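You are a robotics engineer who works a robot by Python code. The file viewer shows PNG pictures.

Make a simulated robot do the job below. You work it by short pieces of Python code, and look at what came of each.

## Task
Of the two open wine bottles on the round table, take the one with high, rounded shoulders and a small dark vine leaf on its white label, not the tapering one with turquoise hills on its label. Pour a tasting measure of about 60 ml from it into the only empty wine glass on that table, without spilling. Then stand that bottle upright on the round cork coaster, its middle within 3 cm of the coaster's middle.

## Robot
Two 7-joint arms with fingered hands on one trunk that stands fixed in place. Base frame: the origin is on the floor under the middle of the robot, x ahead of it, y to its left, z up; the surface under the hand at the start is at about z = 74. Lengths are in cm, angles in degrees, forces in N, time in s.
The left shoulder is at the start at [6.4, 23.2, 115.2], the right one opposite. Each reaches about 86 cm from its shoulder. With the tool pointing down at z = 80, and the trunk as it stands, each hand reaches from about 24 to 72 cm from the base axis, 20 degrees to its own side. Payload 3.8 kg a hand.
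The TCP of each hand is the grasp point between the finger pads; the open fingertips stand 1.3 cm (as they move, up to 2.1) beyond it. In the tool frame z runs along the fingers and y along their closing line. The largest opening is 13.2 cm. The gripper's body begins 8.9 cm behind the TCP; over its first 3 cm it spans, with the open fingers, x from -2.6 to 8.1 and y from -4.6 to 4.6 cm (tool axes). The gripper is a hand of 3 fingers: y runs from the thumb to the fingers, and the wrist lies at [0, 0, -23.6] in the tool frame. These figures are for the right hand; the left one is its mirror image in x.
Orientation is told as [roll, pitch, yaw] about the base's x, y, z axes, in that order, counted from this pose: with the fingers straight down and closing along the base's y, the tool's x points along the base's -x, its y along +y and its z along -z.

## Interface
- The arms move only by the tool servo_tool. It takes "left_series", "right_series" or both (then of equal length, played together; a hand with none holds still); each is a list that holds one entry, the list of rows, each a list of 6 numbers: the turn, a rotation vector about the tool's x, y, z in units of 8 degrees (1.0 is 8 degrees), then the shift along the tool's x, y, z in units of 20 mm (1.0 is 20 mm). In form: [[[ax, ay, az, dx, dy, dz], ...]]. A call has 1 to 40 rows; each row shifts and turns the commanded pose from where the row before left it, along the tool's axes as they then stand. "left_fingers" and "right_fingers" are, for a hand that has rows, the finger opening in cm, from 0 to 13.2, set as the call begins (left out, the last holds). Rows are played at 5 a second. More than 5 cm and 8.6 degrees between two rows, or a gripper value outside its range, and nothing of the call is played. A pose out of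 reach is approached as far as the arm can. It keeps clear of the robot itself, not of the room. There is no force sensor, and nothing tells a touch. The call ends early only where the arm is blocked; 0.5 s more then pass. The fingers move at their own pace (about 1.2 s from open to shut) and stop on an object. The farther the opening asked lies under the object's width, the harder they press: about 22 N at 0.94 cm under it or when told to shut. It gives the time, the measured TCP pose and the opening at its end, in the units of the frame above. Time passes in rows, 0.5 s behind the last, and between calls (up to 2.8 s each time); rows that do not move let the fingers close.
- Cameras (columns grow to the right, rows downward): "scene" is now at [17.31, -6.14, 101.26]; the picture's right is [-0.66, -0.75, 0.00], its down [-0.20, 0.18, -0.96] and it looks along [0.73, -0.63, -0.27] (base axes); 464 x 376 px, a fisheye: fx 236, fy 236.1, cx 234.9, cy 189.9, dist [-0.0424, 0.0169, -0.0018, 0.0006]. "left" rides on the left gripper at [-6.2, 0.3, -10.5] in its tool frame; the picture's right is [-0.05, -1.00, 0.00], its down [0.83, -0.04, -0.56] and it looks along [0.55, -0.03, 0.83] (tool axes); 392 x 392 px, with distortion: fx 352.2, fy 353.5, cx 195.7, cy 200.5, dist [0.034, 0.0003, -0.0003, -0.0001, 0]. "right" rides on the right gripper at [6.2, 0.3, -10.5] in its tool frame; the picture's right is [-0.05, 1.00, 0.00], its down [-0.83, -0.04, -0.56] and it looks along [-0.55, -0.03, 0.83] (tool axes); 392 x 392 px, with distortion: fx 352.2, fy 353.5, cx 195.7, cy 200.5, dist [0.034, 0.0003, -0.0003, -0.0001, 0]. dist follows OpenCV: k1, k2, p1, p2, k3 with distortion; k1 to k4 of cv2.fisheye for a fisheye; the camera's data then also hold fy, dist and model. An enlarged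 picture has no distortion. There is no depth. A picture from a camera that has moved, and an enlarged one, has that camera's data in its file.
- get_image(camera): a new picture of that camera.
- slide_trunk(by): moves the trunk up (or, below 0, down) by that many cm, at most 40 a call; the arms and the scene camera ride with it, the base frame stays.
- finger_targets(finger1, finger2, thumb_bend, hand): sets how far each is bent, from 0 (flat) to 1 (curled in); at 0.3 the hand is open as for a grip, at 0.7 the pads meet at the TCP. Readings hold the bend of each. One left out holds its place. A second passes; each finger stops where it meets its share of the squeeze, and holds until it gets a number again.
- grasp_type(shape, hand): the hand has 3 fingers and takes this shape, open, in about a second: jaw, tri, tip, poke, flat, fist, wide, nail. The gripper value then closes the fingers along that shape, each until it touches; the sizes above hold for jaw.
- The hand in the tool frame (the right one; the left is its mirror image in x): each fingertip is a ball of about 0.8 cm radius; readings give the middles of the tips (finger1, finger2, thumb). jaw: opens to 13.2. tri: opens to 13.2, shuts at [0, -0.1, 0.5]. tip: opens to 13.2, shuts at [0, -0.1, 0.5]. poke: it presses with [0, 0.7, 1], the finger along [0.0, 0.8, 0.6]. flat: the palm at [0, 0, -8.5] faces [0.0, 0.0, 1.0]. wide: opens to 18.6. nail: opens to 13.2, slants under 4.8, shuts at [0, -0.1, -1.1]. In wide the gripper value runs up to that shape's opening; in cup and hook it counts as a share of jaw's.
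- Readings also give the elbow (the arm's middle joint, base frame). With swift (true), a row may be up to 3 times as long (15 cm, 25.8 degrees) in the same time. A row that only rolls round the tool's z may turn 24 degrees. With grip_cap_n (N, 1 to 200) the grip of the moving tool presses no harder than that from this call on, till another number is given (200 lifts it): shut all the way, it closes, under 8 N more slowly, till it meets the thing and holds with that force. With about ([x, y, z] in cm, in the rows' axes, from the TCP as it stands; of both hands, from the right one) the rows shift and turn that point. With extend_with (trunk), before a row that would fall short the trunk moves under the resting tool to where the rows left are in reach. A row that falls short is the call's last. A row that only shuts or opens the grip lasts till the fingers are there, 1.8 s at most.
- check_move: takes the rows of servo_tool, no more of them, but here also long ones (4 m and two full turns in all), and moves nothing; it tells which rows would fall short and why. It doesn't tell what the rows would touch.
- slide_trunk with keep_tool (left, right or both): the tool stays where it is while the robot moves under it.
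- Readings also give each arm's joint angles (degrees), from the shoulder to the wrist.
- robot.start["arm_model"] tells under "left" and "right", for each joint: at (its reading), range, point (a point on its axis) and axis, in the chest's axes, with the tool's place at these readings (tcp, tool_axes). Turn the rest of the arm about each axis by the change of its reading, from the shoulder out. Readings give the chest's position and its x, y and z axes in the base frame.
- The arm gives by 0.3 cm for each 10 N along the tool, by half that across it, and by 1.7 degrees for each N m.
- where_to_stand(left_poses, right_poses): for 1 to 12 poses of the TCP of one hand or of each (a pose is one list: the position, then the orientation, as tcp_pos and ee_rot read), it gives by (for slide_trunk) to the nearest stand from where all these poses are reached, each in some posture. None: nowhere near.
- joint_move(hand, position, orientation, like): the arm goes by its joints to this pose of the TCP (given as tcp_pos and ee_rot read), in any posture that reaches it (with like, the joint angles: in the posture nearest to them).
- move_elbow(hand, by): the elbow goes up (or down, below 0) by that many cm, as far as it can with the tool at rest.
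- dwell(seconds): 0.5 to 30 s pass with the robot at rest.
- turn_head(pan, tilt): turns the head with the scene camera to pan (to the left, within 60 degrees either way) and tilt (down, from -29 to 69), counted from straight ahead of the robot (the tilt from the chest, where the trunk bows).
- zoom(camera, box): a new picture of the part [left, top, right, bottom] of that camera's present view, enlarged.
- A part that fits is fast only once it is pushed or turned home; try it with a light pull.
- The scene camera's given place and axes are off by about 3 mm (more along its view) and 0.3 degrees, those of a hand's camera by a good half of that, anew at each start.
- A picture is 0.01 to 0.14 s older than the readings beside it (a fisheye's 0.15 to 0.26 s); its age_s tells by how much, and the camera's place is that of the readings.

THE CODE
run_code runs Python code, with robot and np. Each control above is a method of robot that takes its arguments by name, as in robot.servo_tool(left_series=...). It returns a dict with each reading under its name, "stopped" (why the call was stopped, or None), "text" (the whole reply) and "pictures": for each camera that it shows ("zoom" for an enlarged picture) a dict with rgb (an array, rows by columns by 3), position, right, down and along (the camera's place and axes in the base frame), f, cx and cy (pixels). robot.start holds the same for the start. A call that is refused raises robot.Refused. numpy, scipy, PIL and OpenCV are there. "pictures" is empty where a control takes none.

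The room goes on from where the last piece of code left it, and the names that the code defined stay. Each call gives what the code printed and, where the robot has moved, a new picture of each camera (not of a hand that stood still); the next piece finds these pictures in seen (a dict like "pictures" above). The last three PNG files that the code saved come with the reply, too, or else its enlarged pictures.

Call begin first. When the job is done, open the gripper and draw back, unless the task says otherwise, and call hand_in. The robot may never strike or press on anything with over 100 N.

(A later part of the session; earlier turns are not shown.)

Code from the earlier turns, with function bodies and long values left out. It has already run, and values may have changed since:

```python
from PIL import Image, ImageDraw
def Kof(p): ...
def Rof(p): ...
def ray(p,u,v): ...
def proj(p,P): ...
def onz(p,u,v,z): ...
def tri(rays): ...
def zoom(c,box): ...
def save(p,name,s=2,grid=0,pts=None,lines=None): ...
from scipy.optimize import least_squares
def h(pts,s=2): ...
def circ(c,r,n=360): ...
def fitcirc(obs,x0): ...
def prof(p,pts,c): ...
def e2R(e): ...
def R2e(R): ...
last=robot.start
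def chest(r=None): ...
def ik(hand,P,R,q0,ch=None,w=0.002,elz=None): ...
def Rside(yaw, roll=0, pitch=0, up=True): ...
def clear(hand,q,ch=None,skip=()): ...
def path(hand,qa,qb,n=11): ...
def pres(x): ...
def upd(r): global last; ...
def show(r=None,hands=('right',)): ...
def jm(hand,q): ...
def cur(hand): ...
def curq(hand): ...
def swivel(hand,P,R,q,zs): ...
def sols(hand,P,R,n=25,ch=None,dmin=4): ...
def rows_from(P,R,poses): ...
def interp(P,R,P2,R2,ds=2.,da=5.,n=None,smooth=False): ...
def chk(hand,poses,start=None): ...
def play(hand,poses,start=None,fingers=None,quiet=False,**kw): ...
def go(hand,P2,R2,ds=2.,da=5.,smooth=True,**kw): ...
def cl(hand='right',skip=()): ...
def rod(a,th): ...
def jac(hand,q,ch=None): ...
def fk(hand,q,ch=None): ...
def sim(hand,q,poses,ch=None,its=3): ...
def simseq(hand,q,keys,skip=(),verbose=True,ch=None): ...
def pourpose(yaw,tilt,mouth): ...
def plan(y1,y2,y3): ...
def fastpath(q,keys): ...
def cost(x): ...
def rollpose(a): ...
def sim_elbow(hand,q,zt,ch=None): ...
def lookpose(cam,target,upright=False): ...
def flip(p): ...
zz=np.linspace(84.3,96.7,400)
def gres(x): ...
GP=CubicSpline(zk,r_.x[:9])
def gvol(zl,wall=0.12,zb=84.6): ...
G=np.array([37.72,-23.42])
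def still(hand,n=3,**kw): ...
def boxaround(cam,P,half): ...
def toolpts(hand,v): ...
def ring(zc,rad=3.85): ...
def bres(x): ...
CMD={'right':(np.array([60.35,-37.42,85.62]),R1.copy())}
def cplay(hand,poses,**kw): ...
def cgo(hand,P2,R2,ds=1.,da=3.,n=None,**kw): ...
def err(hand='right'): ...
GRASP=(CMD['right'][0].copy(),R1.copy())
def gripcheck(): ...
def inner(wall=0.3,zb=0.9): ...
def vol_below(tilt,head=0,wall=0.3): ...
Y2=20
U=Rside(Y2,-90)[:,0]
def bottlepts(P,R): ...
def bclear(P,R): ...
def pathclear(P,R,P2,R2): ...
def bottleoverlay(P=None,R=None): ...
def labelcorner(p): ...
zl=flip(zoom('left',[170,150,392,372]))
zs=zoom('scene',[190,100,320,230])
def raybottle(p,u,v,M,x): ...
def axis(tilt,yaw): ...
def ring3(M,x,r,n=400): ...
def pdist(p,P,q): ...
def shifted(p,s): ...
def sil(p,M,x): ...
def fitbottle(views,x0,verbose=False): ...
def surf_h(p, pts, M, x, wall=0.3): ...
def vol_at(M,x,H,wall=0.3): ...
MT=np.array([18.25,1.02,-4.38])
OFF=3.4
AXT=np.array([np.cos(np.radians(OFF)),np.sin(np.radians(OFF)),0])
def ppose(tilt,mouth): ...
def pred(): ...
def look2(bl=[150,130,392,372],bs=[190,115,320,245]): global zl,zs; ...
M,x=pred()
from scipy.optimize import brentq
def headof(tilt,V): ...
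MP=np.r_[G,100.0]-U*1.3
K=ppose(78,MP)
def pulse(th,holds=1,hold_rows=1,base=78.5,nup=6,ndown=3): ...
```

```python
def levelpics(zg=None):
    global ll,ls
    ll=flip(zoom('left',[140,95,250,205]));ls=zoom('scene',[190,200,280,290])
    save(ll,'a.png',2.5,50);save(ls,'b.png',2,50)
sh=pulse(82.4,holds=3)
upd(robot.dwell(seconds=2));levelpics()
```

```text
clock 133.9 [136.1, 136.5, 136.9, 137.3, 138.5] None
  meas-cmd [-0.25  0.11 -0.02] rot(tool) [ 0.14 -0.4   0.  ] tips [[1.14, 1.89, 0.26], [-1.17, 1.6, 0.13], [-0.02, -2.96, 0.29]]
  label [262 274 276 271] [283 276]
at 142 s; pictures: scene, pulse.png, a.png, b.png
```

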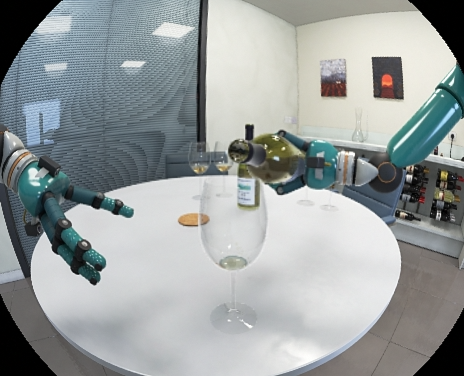

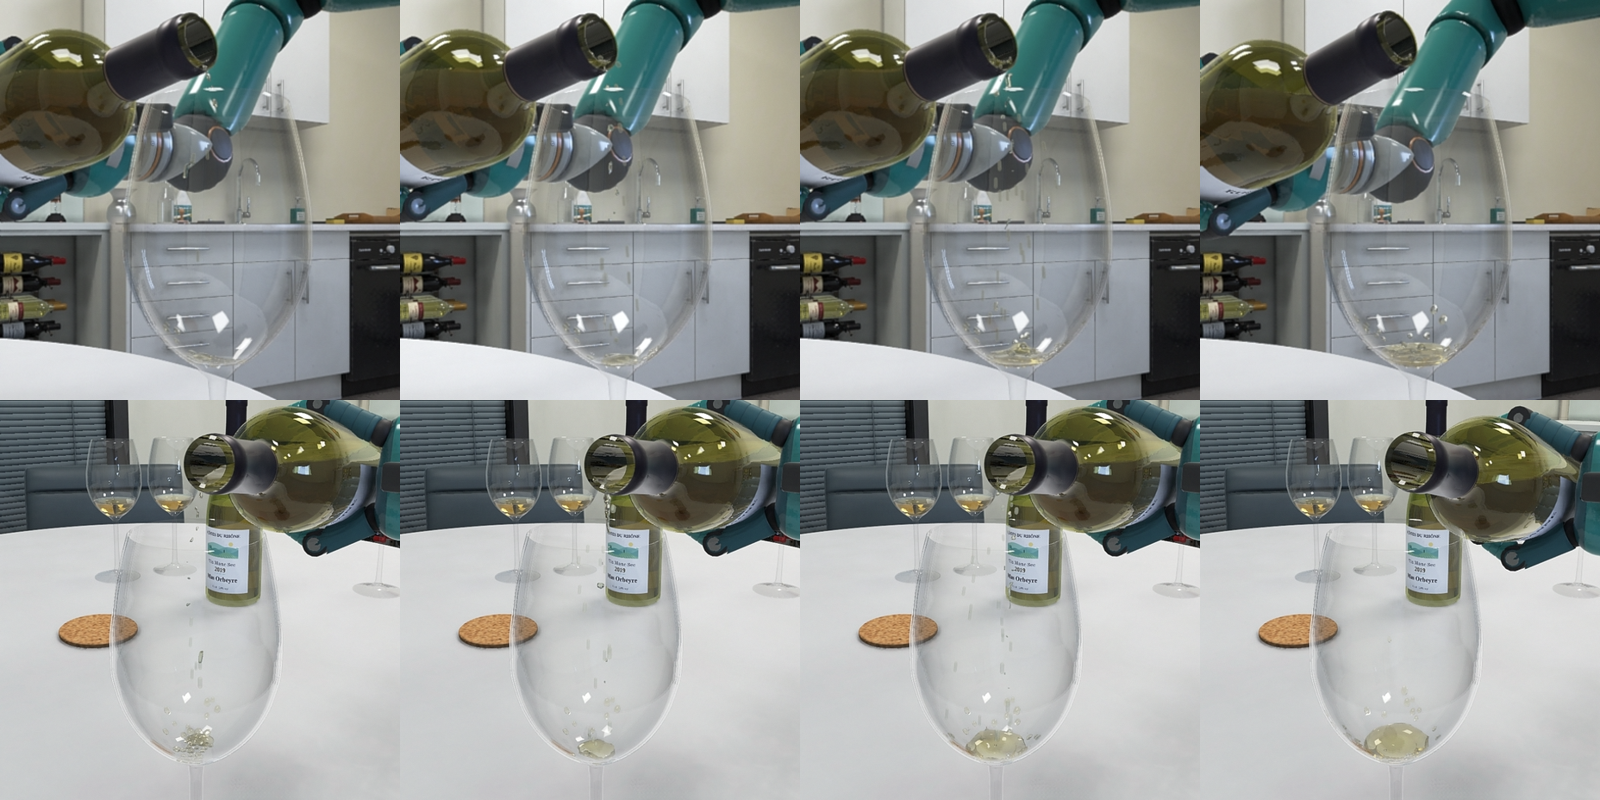

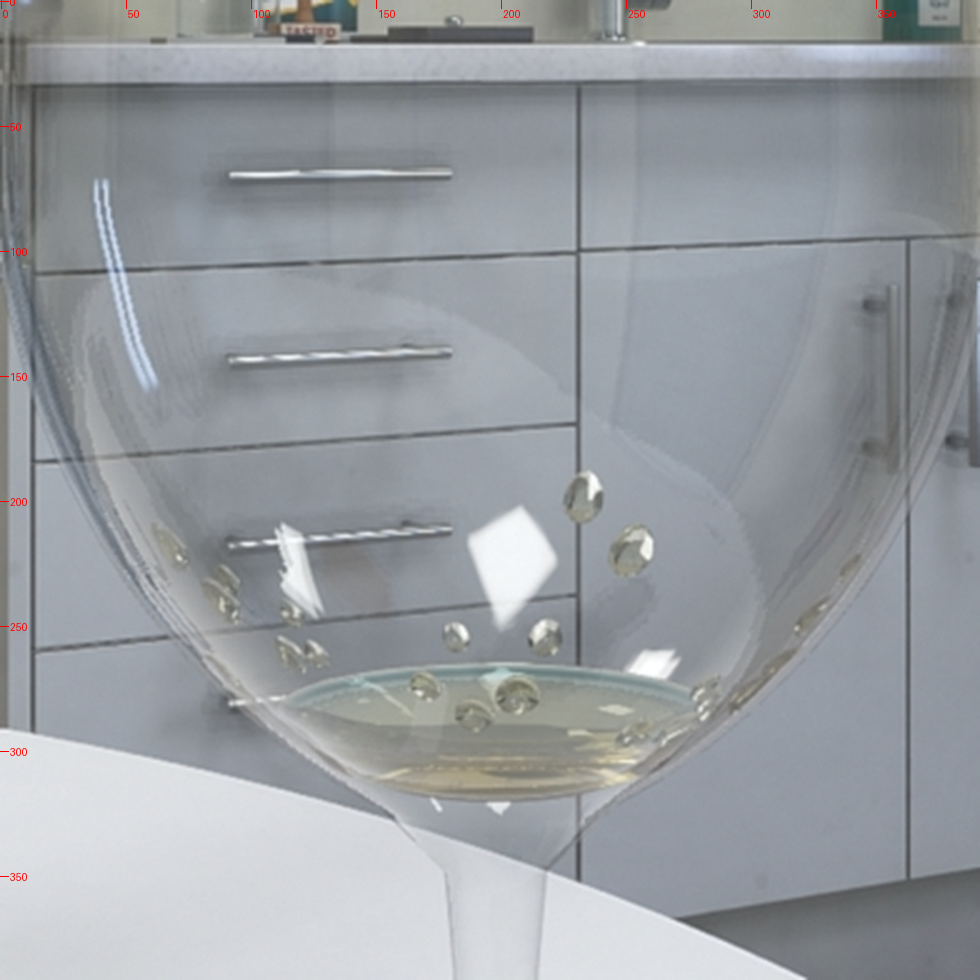

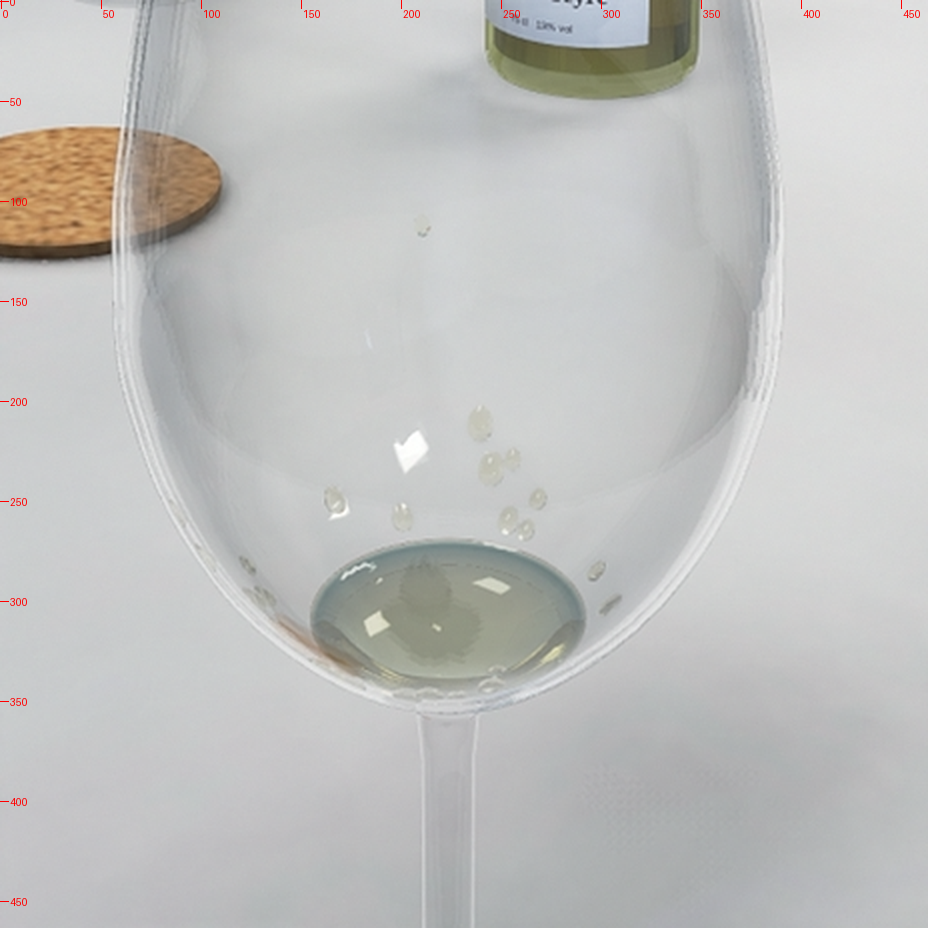

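```python
def gsil(p,u,v):
    zz=np.linspace(84.3,96.7,400);rz=GP(zz);o,d=ray(p,u,v);t=np.linspace(18,42,1500);X=o+t[:,None]*d
    rr=np.interp(X[:,2],zz,rz,left=0,right=rz[-1]);sl=np.interp(X[:,2],zz,np.gradient(rz,zz))
    return np.min((np.linalg.norm(X[:,:2]-G,axis=1)-rr)/np.sqrt(1+sl**2))
def nj(res,step): return lambda x:np.array([(res(x+e)-res(x-e))/(2*step) for e in np.eye(len(x))*step]).T
def regglass(p,pts):
    res=lambda s:np.array([gsil(shifted(p,s),*q) for q in pts]);r=least_squares(res,[0.,0.],jac=nj(res,0.01));return shifted(p,r.x),r.x,np.sqrt(np.mean(r.fun**2))
def fitlevel(p,pts,x0):
    res=lambda x:np.array([pdist(p,circ([*G,x[0]],x[1],2000),q) for q in pts]);r=least_squares(res,x0,jac=nj(res,0.004));return r.x,np.sqrt(np.mean(r.fun**2))
pl_,s1,e1=regglass(ll,h([(38,432),(84,522),(135,597),(205,672),(276,736),(336,780),(392,816),(946,434),(906,509),(856,589),(786,669),(716,734),(656,779),(592,816)],2.5))
ps_,s2,e2=regglass(ls,h([(115,170),(114,320),(135,425),(170,510),(225,595),(290,660),(370,702),(447,715),(530,697),(620,640),(690,560),(740,475),(772,390),(785,270),(783,160)]))
print(s1,e1,s2,e2)
for p,pts in ((pl_,h([(500,663),(283,705),(718,705),(380,672),(620,673)],2.5)),(ps_,h([(310,615),(587,615),(448,538),(370,552),(530,553)]))):
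    x,e=fitlevel(p,pts,[85.1,1.9]);print(x,e,'outer r there',GP(x[0]),'vol',gvol(x[0],0.12,84.55))
TT=np.arange(76,88,0.25);VV=np.arange(0,121,10.)
from scipy.interpolate import RegularGridInterpolator
HT=RegularGridInterpolator((TT,VV),np.array([[headof(t,705-v) for v in VV] for t in TT]))
def flow(pulses,k,dth=0,pw=2):
    V=0;out=[]
    for th,T,nup,ndown in pulses:
        tu,td=nup*0.2,ndown*0.2
        for t in np.arange(0,tu+T+td,0.02):
            f=np.clip(t/tu,0,1) if t<tu+T else 1-np.clip((t-tu-T)/td,0,1);f=f*f*(3-2*f)
            hd=HT((78.5+(th-78.5)*f+dth,min(V,119)));V+=k*max(hd,0)**pw*0.02
        out.append(round(float(V),1))
    return out
PH=[(81.4,0.6,6,3),(82.4,1.4,6,3)]
for k,dth in ((18,0),(12,0.3),(25,-0.15)): print(k,dth,flow(PH+[(83.3,3.4,6,3)],k,dth),flow(PH+[(83.3,5,6,3)],k,dth))
```

```text
[-0.054 -0.071] 0.0277921900051255 [-0.045  0.127] 0.062178533317303934
[85.231  1.997] 0.0351214371181584 outer r there 2.152897803749203 vol 5.0302063071645815
[85.167  1.896] 0.005852621890331068 outer r there 2.0772228487998237 vol 4.284551503770546
18 0 [0.1, 4.2, 22.9] [0.1, 4.2, 28.6]
12 0.3 [0.3, 4.5, 21.7] [0.3, 4.5, 27.2]
25 -0.15 [0.1, 4.4, 25.3] [0.1, 4.4, 31.2]
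at 142 s; pictures: none, as the robot has not moved
```

```python
sh=pulse(83.4,holds=4,hold_rows=5)
upd(robot.dwell(seconds=3));levelpics()
```

```text
clock 141.6 [143.2, 144.4, 145.6, 146.8, 148.0, 149.2] None
  meas-cmd [ 0.03  0.25 -0.03] rot(tool) [ 0.06 -0.3  -0.3 ] tips [[1.17, 2.01, 0.1], [-1.17, 1.6, 0.13], [-0.02, -2.96, 0.29]]
  label [262 274 275 271] [283 276]
at 153 s; pictures: scene, pulse.png, a.png, b.png
```

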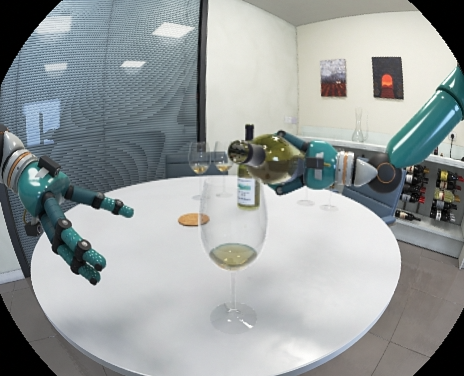

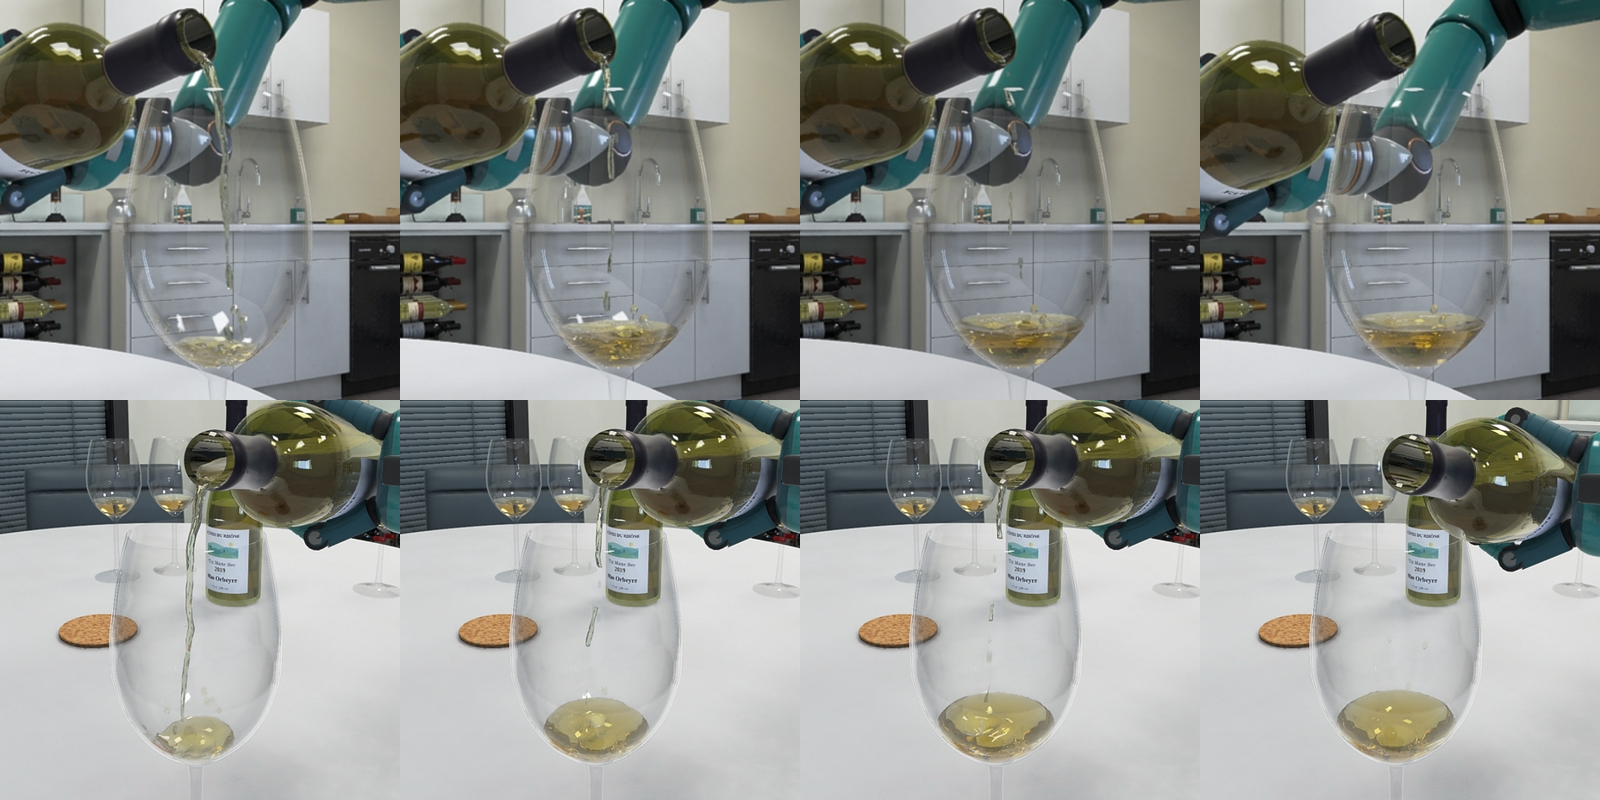

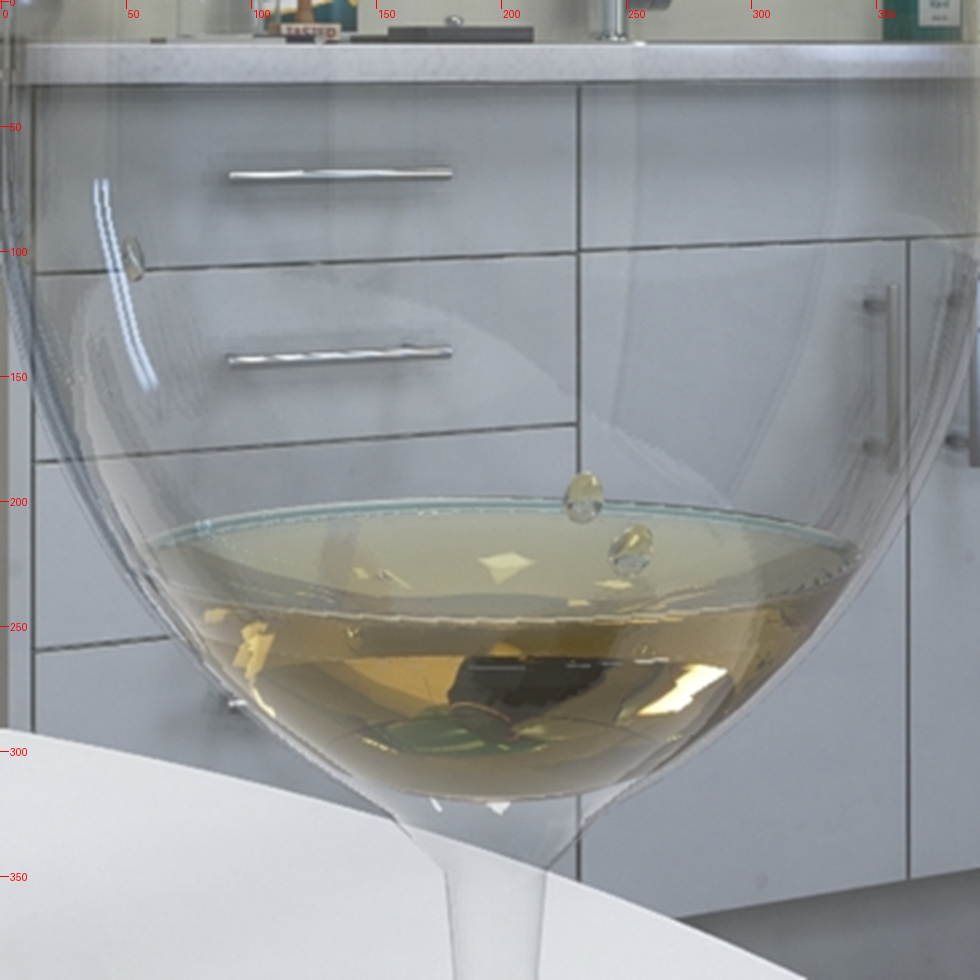

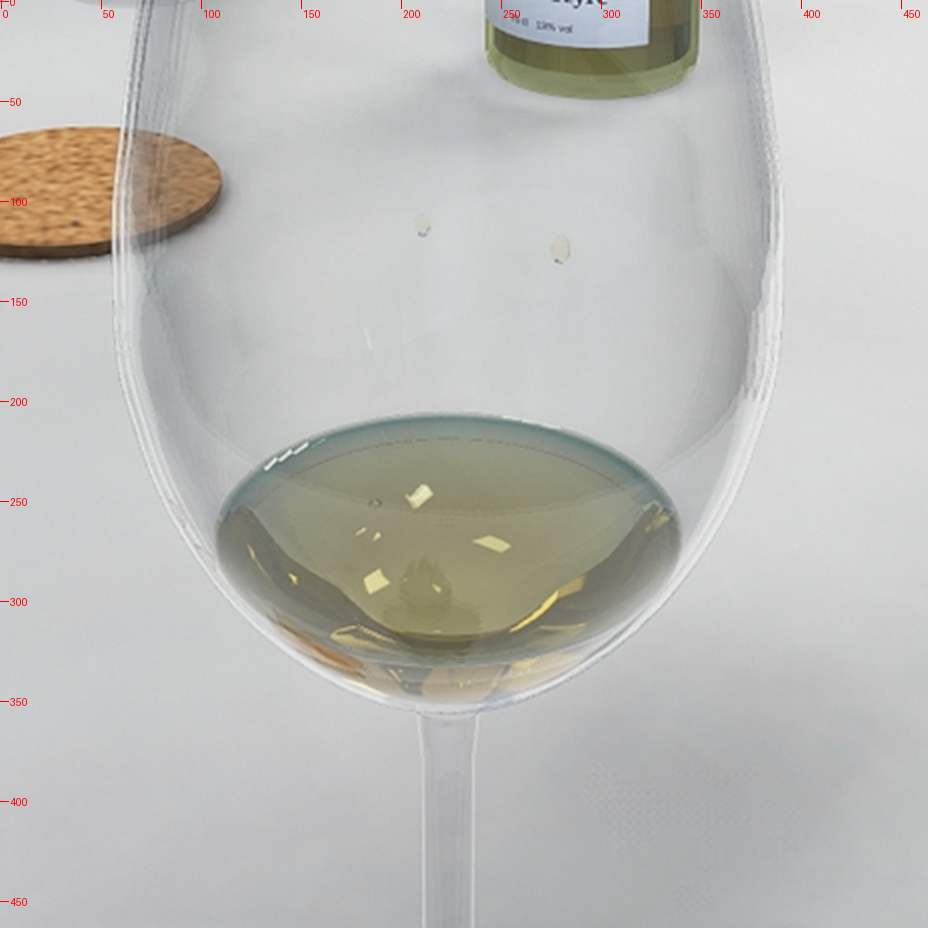

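```python
LS=h([(38,432),(84,522),(135,597),(205,672),(276,736),(336,780),(392,816),(946,434),(906,509),(856,589),(786,669),(716,734),(656,779),(592,816)],2.5)
SS=h([(115,170),(114,320),(135,425),(170,510),(225,595),(290,660),(370,702),(447,715),(530,697),(620,640),(690,560),(740,475),(772,390),(785,270),(783,160)])
def measure(lp,sp,x0):
    pl_,s1,e1=regglass(ll,LS);ps_,s2,e2=regglass(ls,SS)
    for p,pts in ((pl_,h(lp,2.5)),(ps_,h(sp))):
        x,e=fitlevel(p,pts,x0);print(x,round(e,3),'outer r',GP(x[0]).round(2),'vol',round(gvol(x[0],0.12,84.55),1),'vol(-0.08)',round(gvol(x[0]-0.08,0.12,84.55),1))
    return pl_,ps_
measure([(490,496),(300,508),(700,507),(143,552),(858,554),(500,620),(350,613),(650,614)],[(217,540),(682,540),(448,412),(300,442),(600,444),(448,666)],[86.5,3.2])
PH=[(81.4,0.6,6,3),(82.4,1.4,6,3),(83.4,5.0,6,3)]
for k,dth in ((18,0),(12,0.3),(25,-0.15),(30,-0.2)): print(k,dth,flow(PH+[(83.9,3.8,6,3)],k,dth),flow(PH+[(83.9,2.6,6,3)],k,dth))
```

```text
[86.641  3.227] 0.031 outer r 3.37 vol 37.1 vol(-0.08) 34.5
[86.507  3.132] 0.017 outer r 3.28 vol 32.8 vol(-0.08) 30.4
18 0 [0.1, 4.2, 30.6, 50.3] [0.1, 4.2, 30.6, 45.6]
12 0.3 [0.3, 4.5, 28.9, 47.8] [0.3, 4.5, 28.9, 43.2]
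25 -0.15 [0.1, 4.4, 33.6, 54.1] [0.1, 4.4, 33.6, 49.4]
30 -0.2 [0.0, 4.7, 36.0, 57.1] [0.0, 4.7, 36.0, 52.3]
at 153 s; pictures: none, as the robot has not moved
```

```python
sh=pulse(83.9,holds=3,hold_rows=5)
upd(robot.dwell(seconds=4));levelpics()
```

```text
clock 153.3 [154.8, 155.9, 157.1, 158.3, 159.4] None
  meas-cmd [-0.24  0.04 -0.04] rot(tool) [ 0.16 -0.3   0.  ] tips [[1.21, 2.0, 0.15], [-1.17, 1.6, 0.13], [-0.02, -2.96, 0.29]]
  label [262 274 275 270] [283 276]
at 165 s; pictures: scene, pulse.png, a.png, b.png
```

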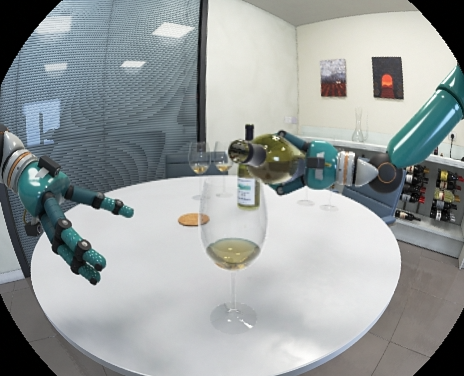

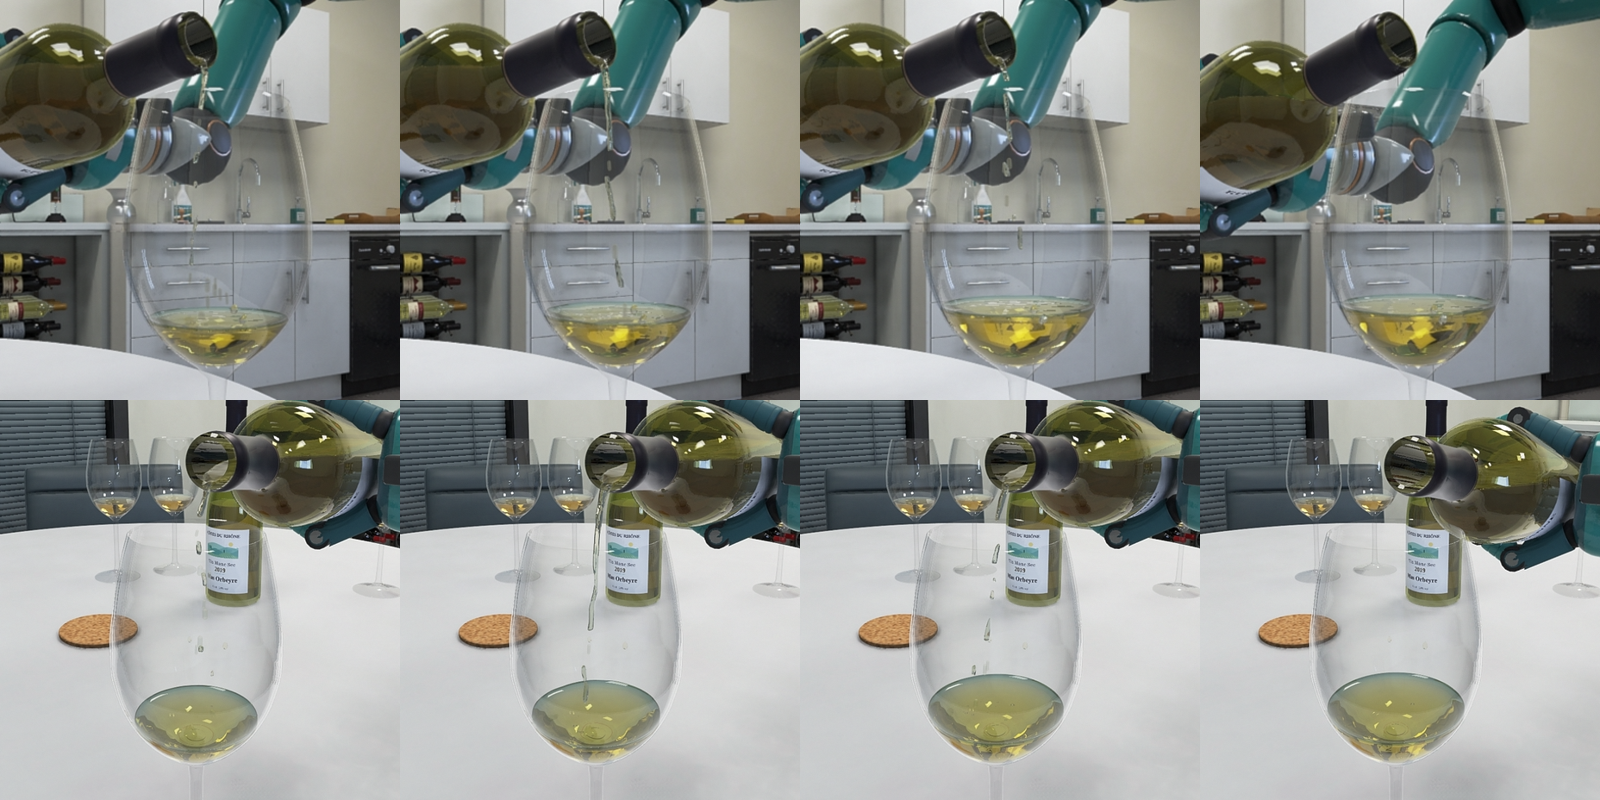

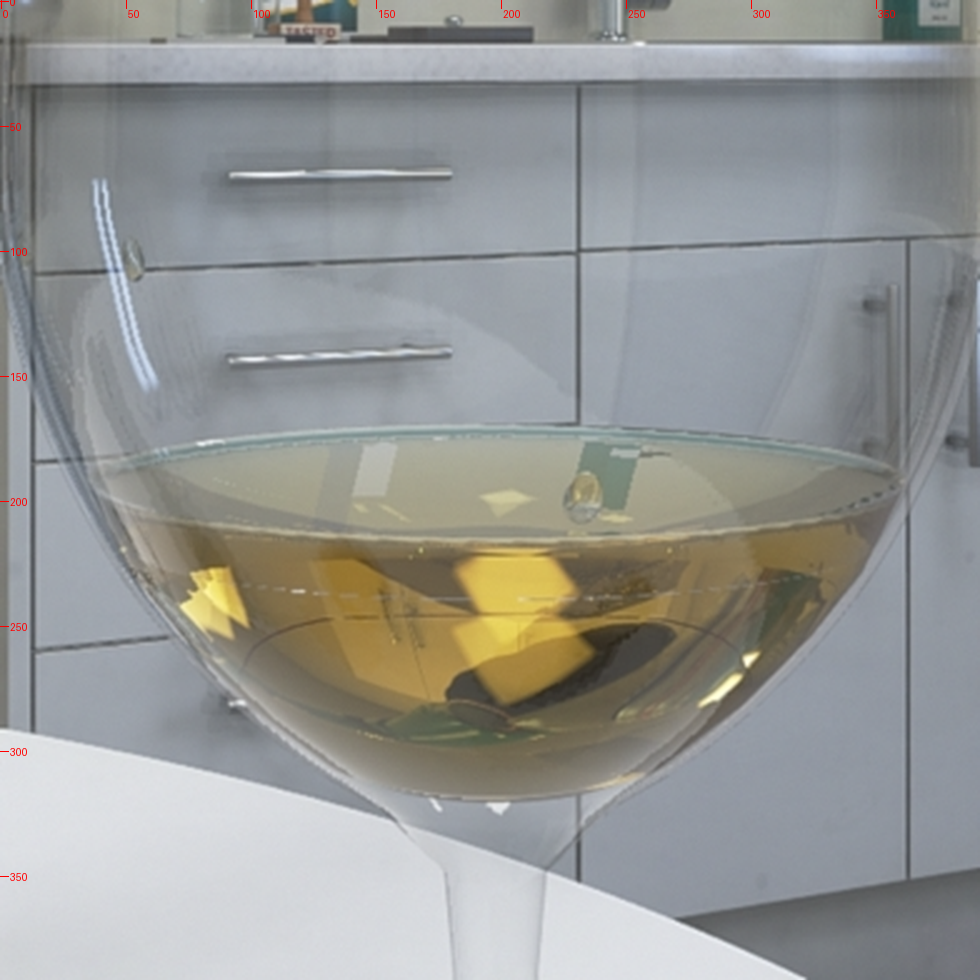

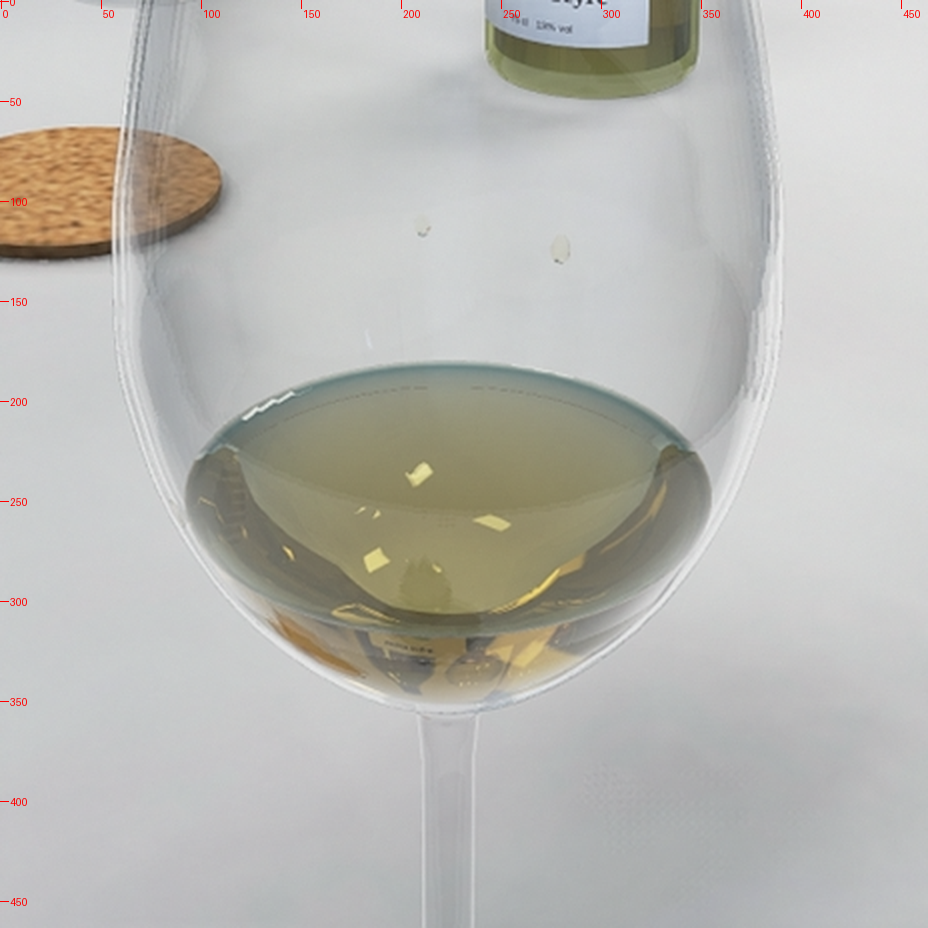

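```python
def shift3(p,s):
    q=dict(p);q['position']=np.array(p['position'])+Rof(p).T@np.array(s);return q
def regglass(p,pts):
    res=lambda s:np.array([gsil(shift3(p,s),*q) for q in pts]);r=least_squares(res,[0.,0.,0.],jac=nj(res,0.01));print('  reg',r.x,np.sqrt(np.mean(r.fun**2)).round(3));return shift3(p,r.x),r.x,0
pl_,ps_=measure([(490,425),(300,434),(700,436),(93,478),(908,480),(500,540),(300,532),(700,531)],[(185,497),(712,497),(448,361),(300,391),(600,391),(448,636),(300,612)],[87.2,3.5])
save(pl_,'a.png',2.5,50,pts=np.vstack([circ([*G,87.2],3.58,40)]+[np.c_[G[0]+s*GP(zz[::8])*ll['right'][0],G[1]+s*GP(zz[::8])*ll['right'][1],zz[::8]] for s in (-1,1)]))
# scale check from the whole glass
zfull=flip(zoom('left',[40,0,340,300]));save(zfull,'b.png',2.5,50,pts=np.vstack([circ([*G,74.2],3.82,40),circ([*G,96.7],3.37,40)]))
```

```text
reg [-0.051  0.112  0.586] 0.019
  reg [-0.045 -0.109 -0.569] 0.038
[87.232  3.568] 0.028 outer r 3.71 vol 58.7 vol(-0.08) 55.5
[87.246  3.556] 0.035 outer r 3.72 vol 59.3 vol(-0.08) 56.1
at 165 s; pictures: a.png, b.png
```

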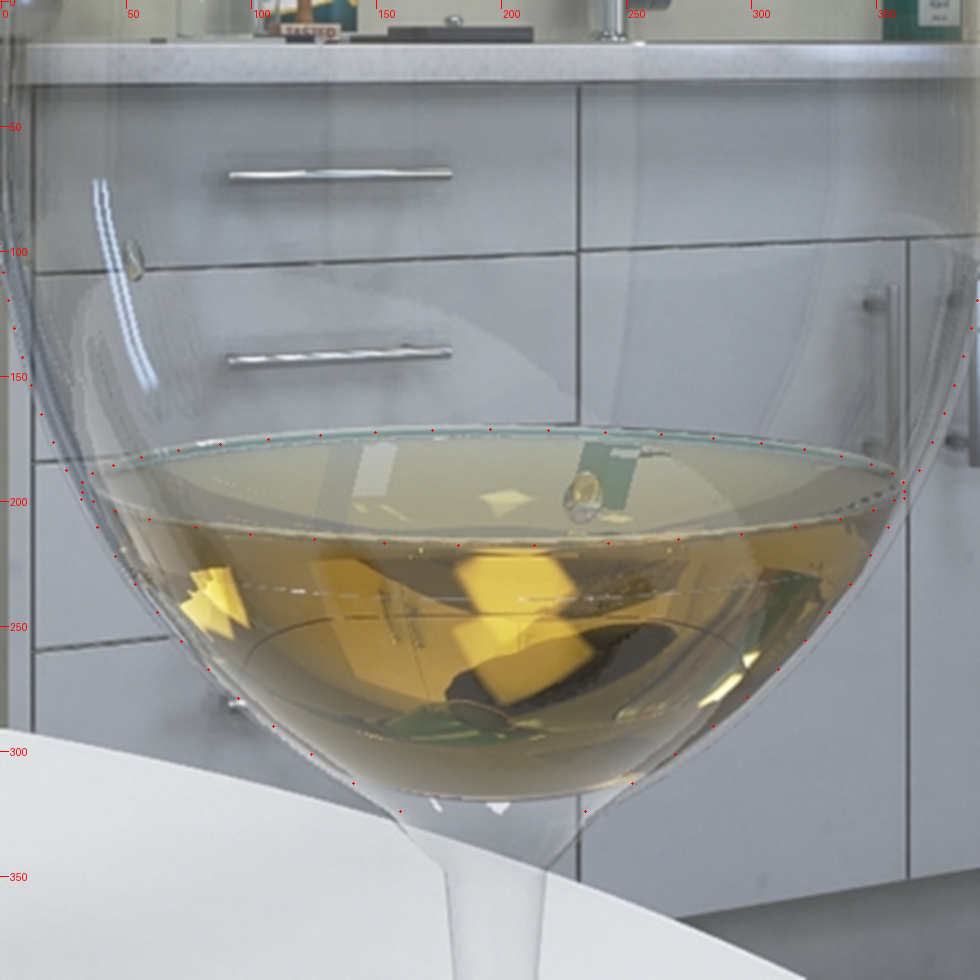

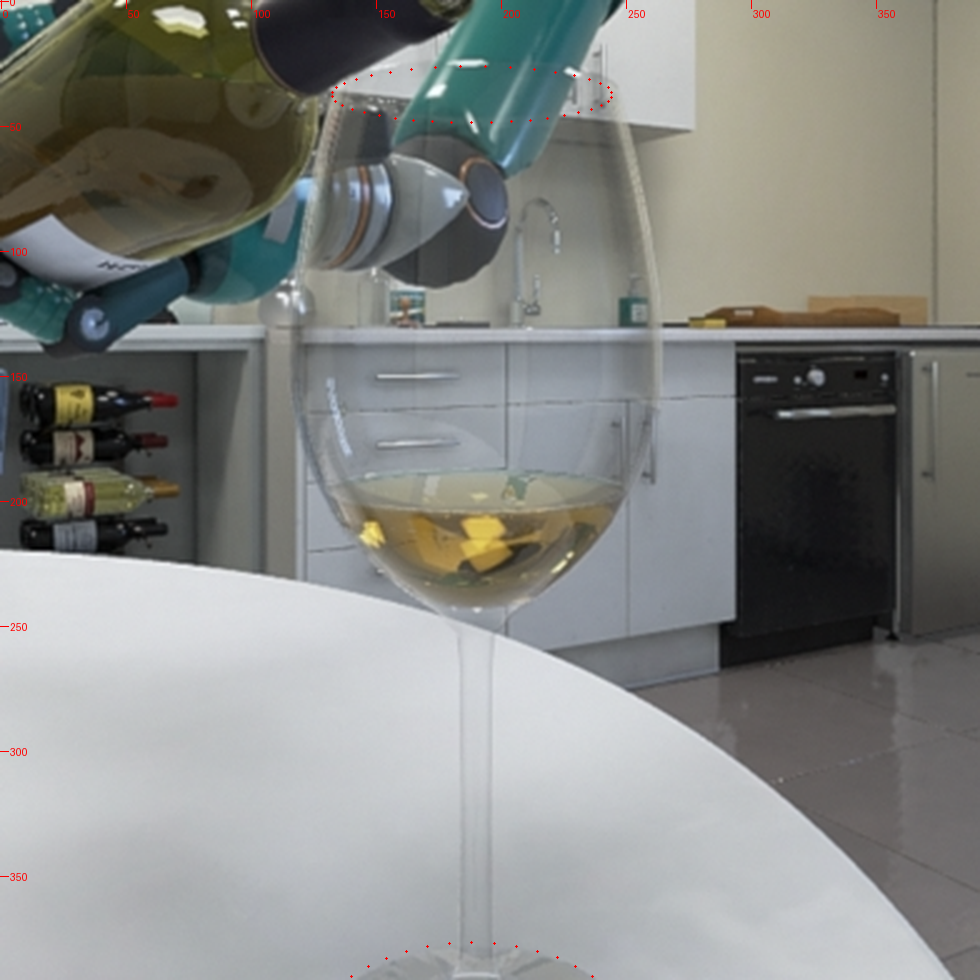

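```python
PH=[(81.4,0.6,6,3),(82.4,1.4,6,3),(83.4,5.0,6,3),(83.9,3.8,6,3)]
for th,T in ((83.7,1.0),(83.9,1.0),(83.9,0.6),(83.8,1.0)): print(th,T,flow(PH+[(th,T,6,3)],26,-0.13))
sh=pulse(83.85,holds=2,hold_rows=1)
upd(robot.dwell(seconds=4));levelpics()
```

```text
83.7 1.0 [0.1, 4.7, 34.9, 55.9, 59.1]
83.9 1.0 [0.1, 4.7, 34.9, 55.9, 60.3]
83.9 0.6 [0.1, 4.7, 34.9, 55.9, 59.0]
83.8 1.0 [0.1, 4.7, 34.9, 55.9, 59.7]
clock 164.5 [166.2, 166.6, 167.0, 168.3] None
  meas-cmd [-0.29  0.24  0.01] rot(tool) [ 0.   0.  -0.4] tips [[1.17, 1.96, 0.25], [-1.17, 1.6, 0.13], [-0.02, -2.96, 0.29]]
  label [261 273 274 270] [282 275]
at 173 s; pictures: scene, pulse.png, a.png, b.png
```

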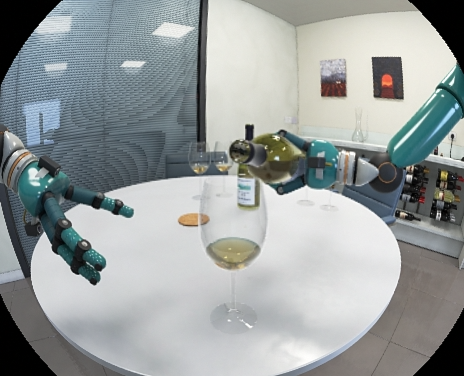

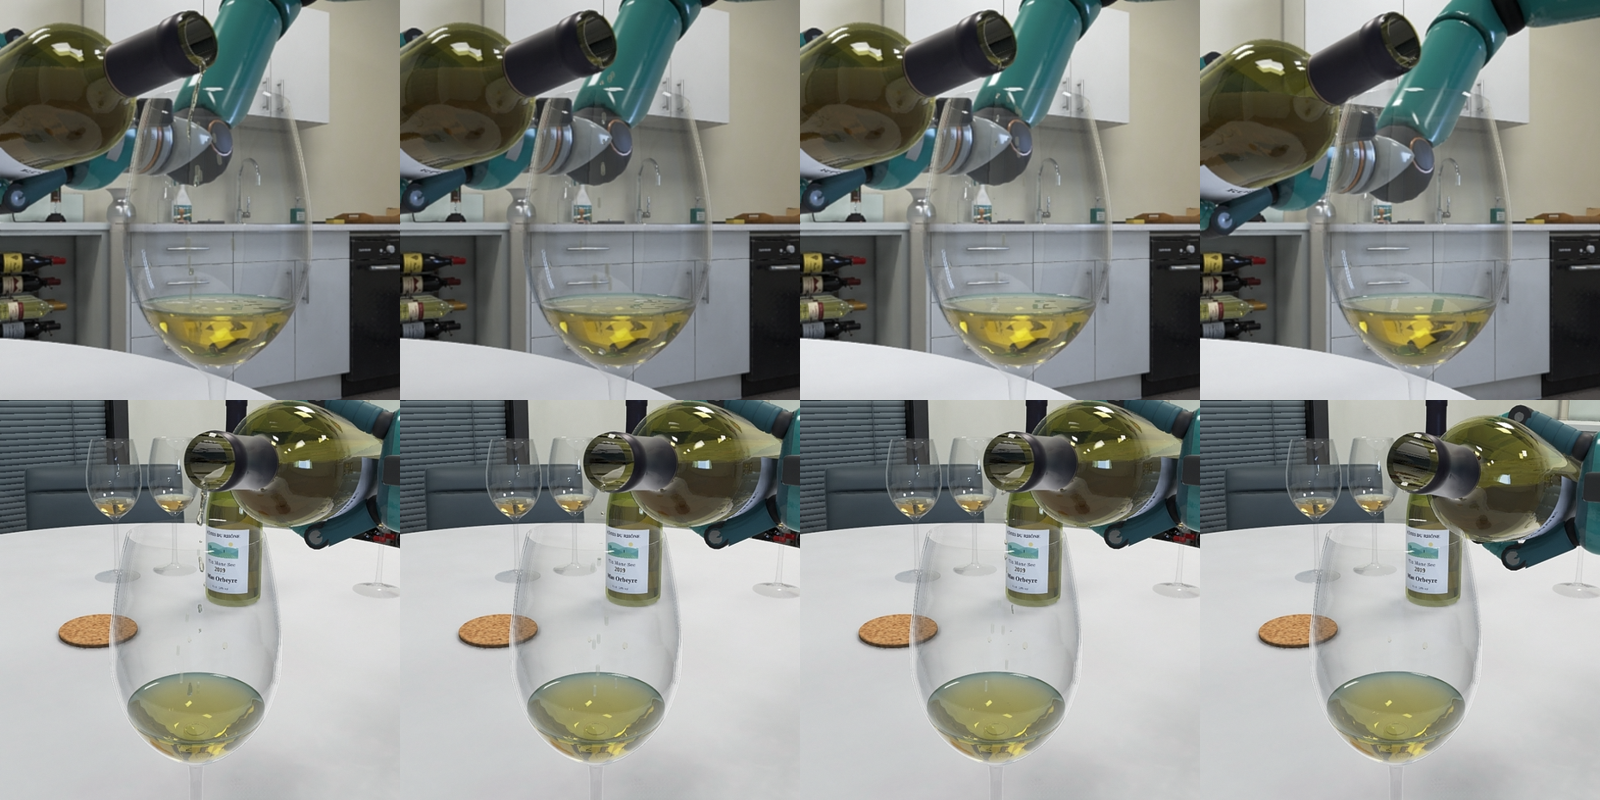

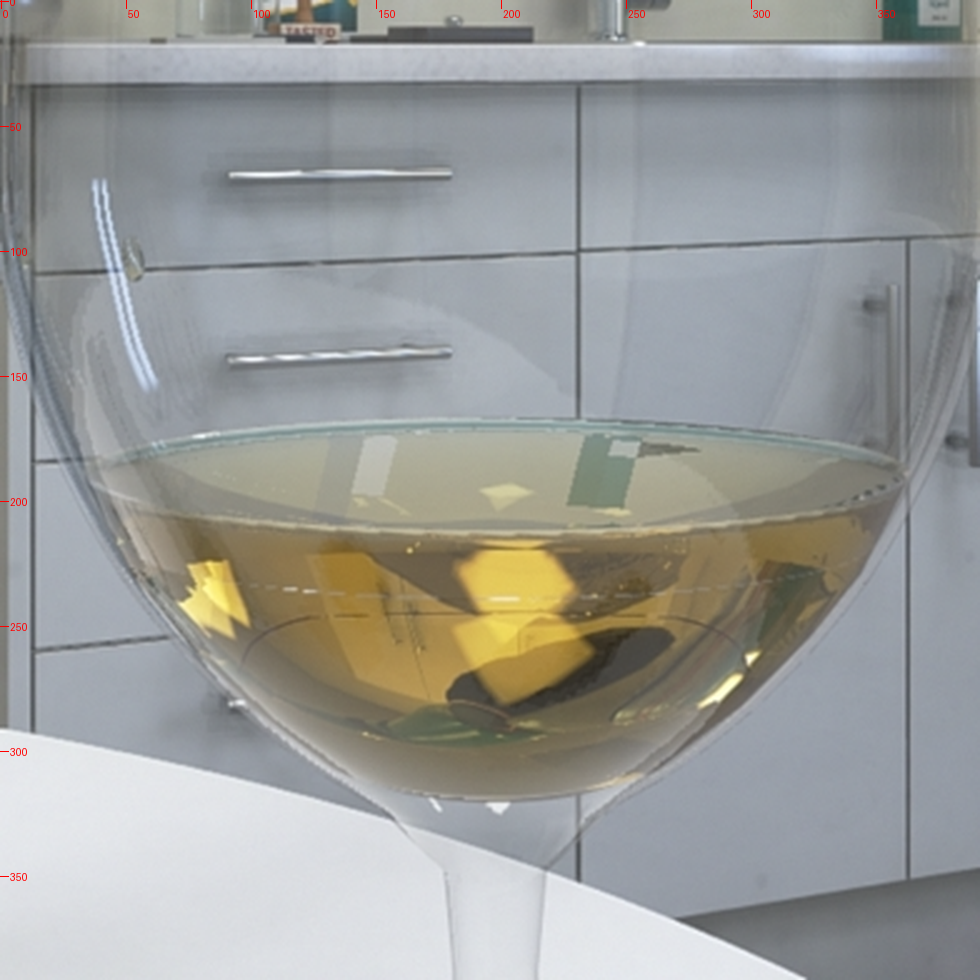

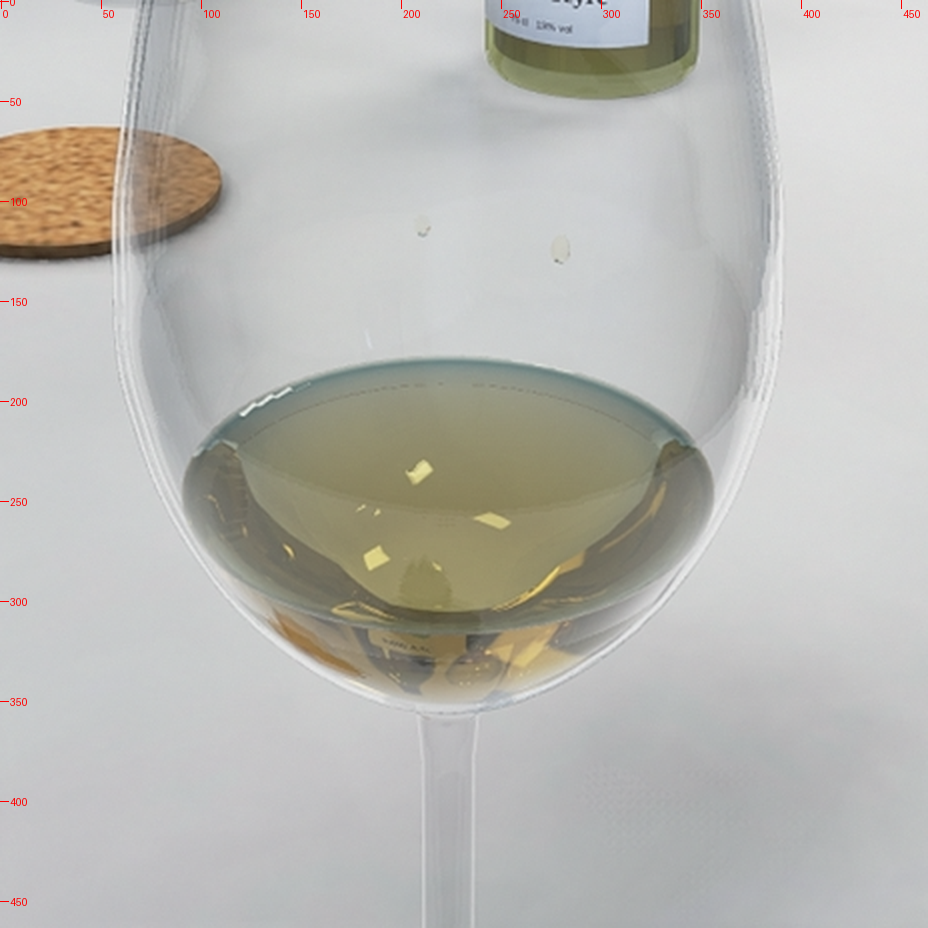

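```python
pl_,ps_=measure([(490,418),(300,427),(700,429),(88,470),(912,472),(500,531),(300,524),(700,523)],[(183,493),(714,493),(448,357),(300,386),(600,386),(448,633),(300,608)],[87.2,3.5])
Ka=ppose(62,np.r_[G,103.2]-U*1.3);Kb=ppose(42,np.r_[G,109.5]-U*8)
Rup=Rside(10,-OFF);Kc=(GRASP[0]+[0,0,5.5],Rup)
ks=[CMD['right'],Ka,Kb,Kc]
for a_,b_ in zip(ks[:-1],ks[1:]): print(pathclear(*a_,*b_))
simseq('right',curq('right'),[(str(i),k) for i,k in enumerate(ks[1:])],skip=('bottle',))
r=cgo('right',*Ka,n=20);err();gripcheck()
upd(robot.dwell(seconds=1.5))
r=cgo('right',*Kb,n=22);err();gripcheck()
r=cgo('right',*Kc,n=38);err();gripcheck()
```

```text
reg [-0.059  0.112  0.581] 0.018
  reg [-0.045 -0.109 -0.569] 0.038
[87.299  3.598] 0.027 outer r 3.74 vol 61.4 vol(-0.08) 58.2
[87.31   3.579] 0.035 outer r 3.75 vol 61.9 vol(-0.08) 58.6
[ 1.8 12.1]
[ 3.5 10.9]
[8.9 5.3]
0        [ -5.  96. -21. 119.  93.  43.   8.] el [  6. -57. 115.] lim 25.0 q6min 43.0 {'glass': 6.7, 'table': 11.8}
1        [ -6. 100. -20. 115.  91.  45.  36.] el [  7. -56. 117.] lim 25.0 q6min 43.0 {'glass': 7.2}
2        [ 23.  70. -28. 103. 116.  26.  37.] el [ 11. -53. 101.] lim 29.0 q6min 26.0 {'glass': 7.7, 'table': 11.1}
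t 177.2 stopped None
  right [47.69, -38.15, 94.89] [89.7, 24.4, -70.2] w 4.0 q [-5.8, 97.0, -21.0, 119.9, 94.0, 43.8, 7.3] el [6.24, -56.61, 115.58]
  chest [1.57, -0.13, 114.05]
  meas-cmd [-0.12  0.19  0.21] rot(tool) [ 0.22 -0.18 -0.2 ] tips [[1.17, 1.96, 0.25], [-1.17, 1.6, 0.13], [-0.02, -2.96, 0.29]]
  label [261 274 275 271] [282 275]
t 183.5 stopped None
  right [48.57, -40.92, 96.12] [90.0, 44.3, -70.2] w 3.99 q [-8.1, 101.1, -19.2, 116.0, 91.4, 45.9, 35.4] el [6.66, -56.12, 117.47]
  chest [1.58, -0.14, 114.05]
  meas-cmd [-0.2   0.06  0.16] rot(tool) [-0.14 -0.14 -0.3 ] tips [[1.17, 1.96, 0.25], [-1.17, 1.6, 0.13], [-0.02, -2.96, 0.29]]
  label [262 274 276 271] [282 276]
t 191.8 stopped None
  right [60.41, -37.34, 91.0] [86.2, 86.2, -84.1] w 3.94 q [22.2, 68.9, -26.5, 103.8, 117.2, 25.0, 34.0] el [11.22, -53.06, 100.12]
  chest [1.63, -0.14, 114.01]
  meas-cmd [ 0.06  0.08 -0.12] rot(tool) [-0.29 -0.27 -0.39] tips [[1.17, 1.96, 0.25], [-1.13, 1.67, 0.19], [-0.05, -2.94, 0.34]]
  label [265 278 279 274] [284 277]
at 192 s; pictures: scene, right
```

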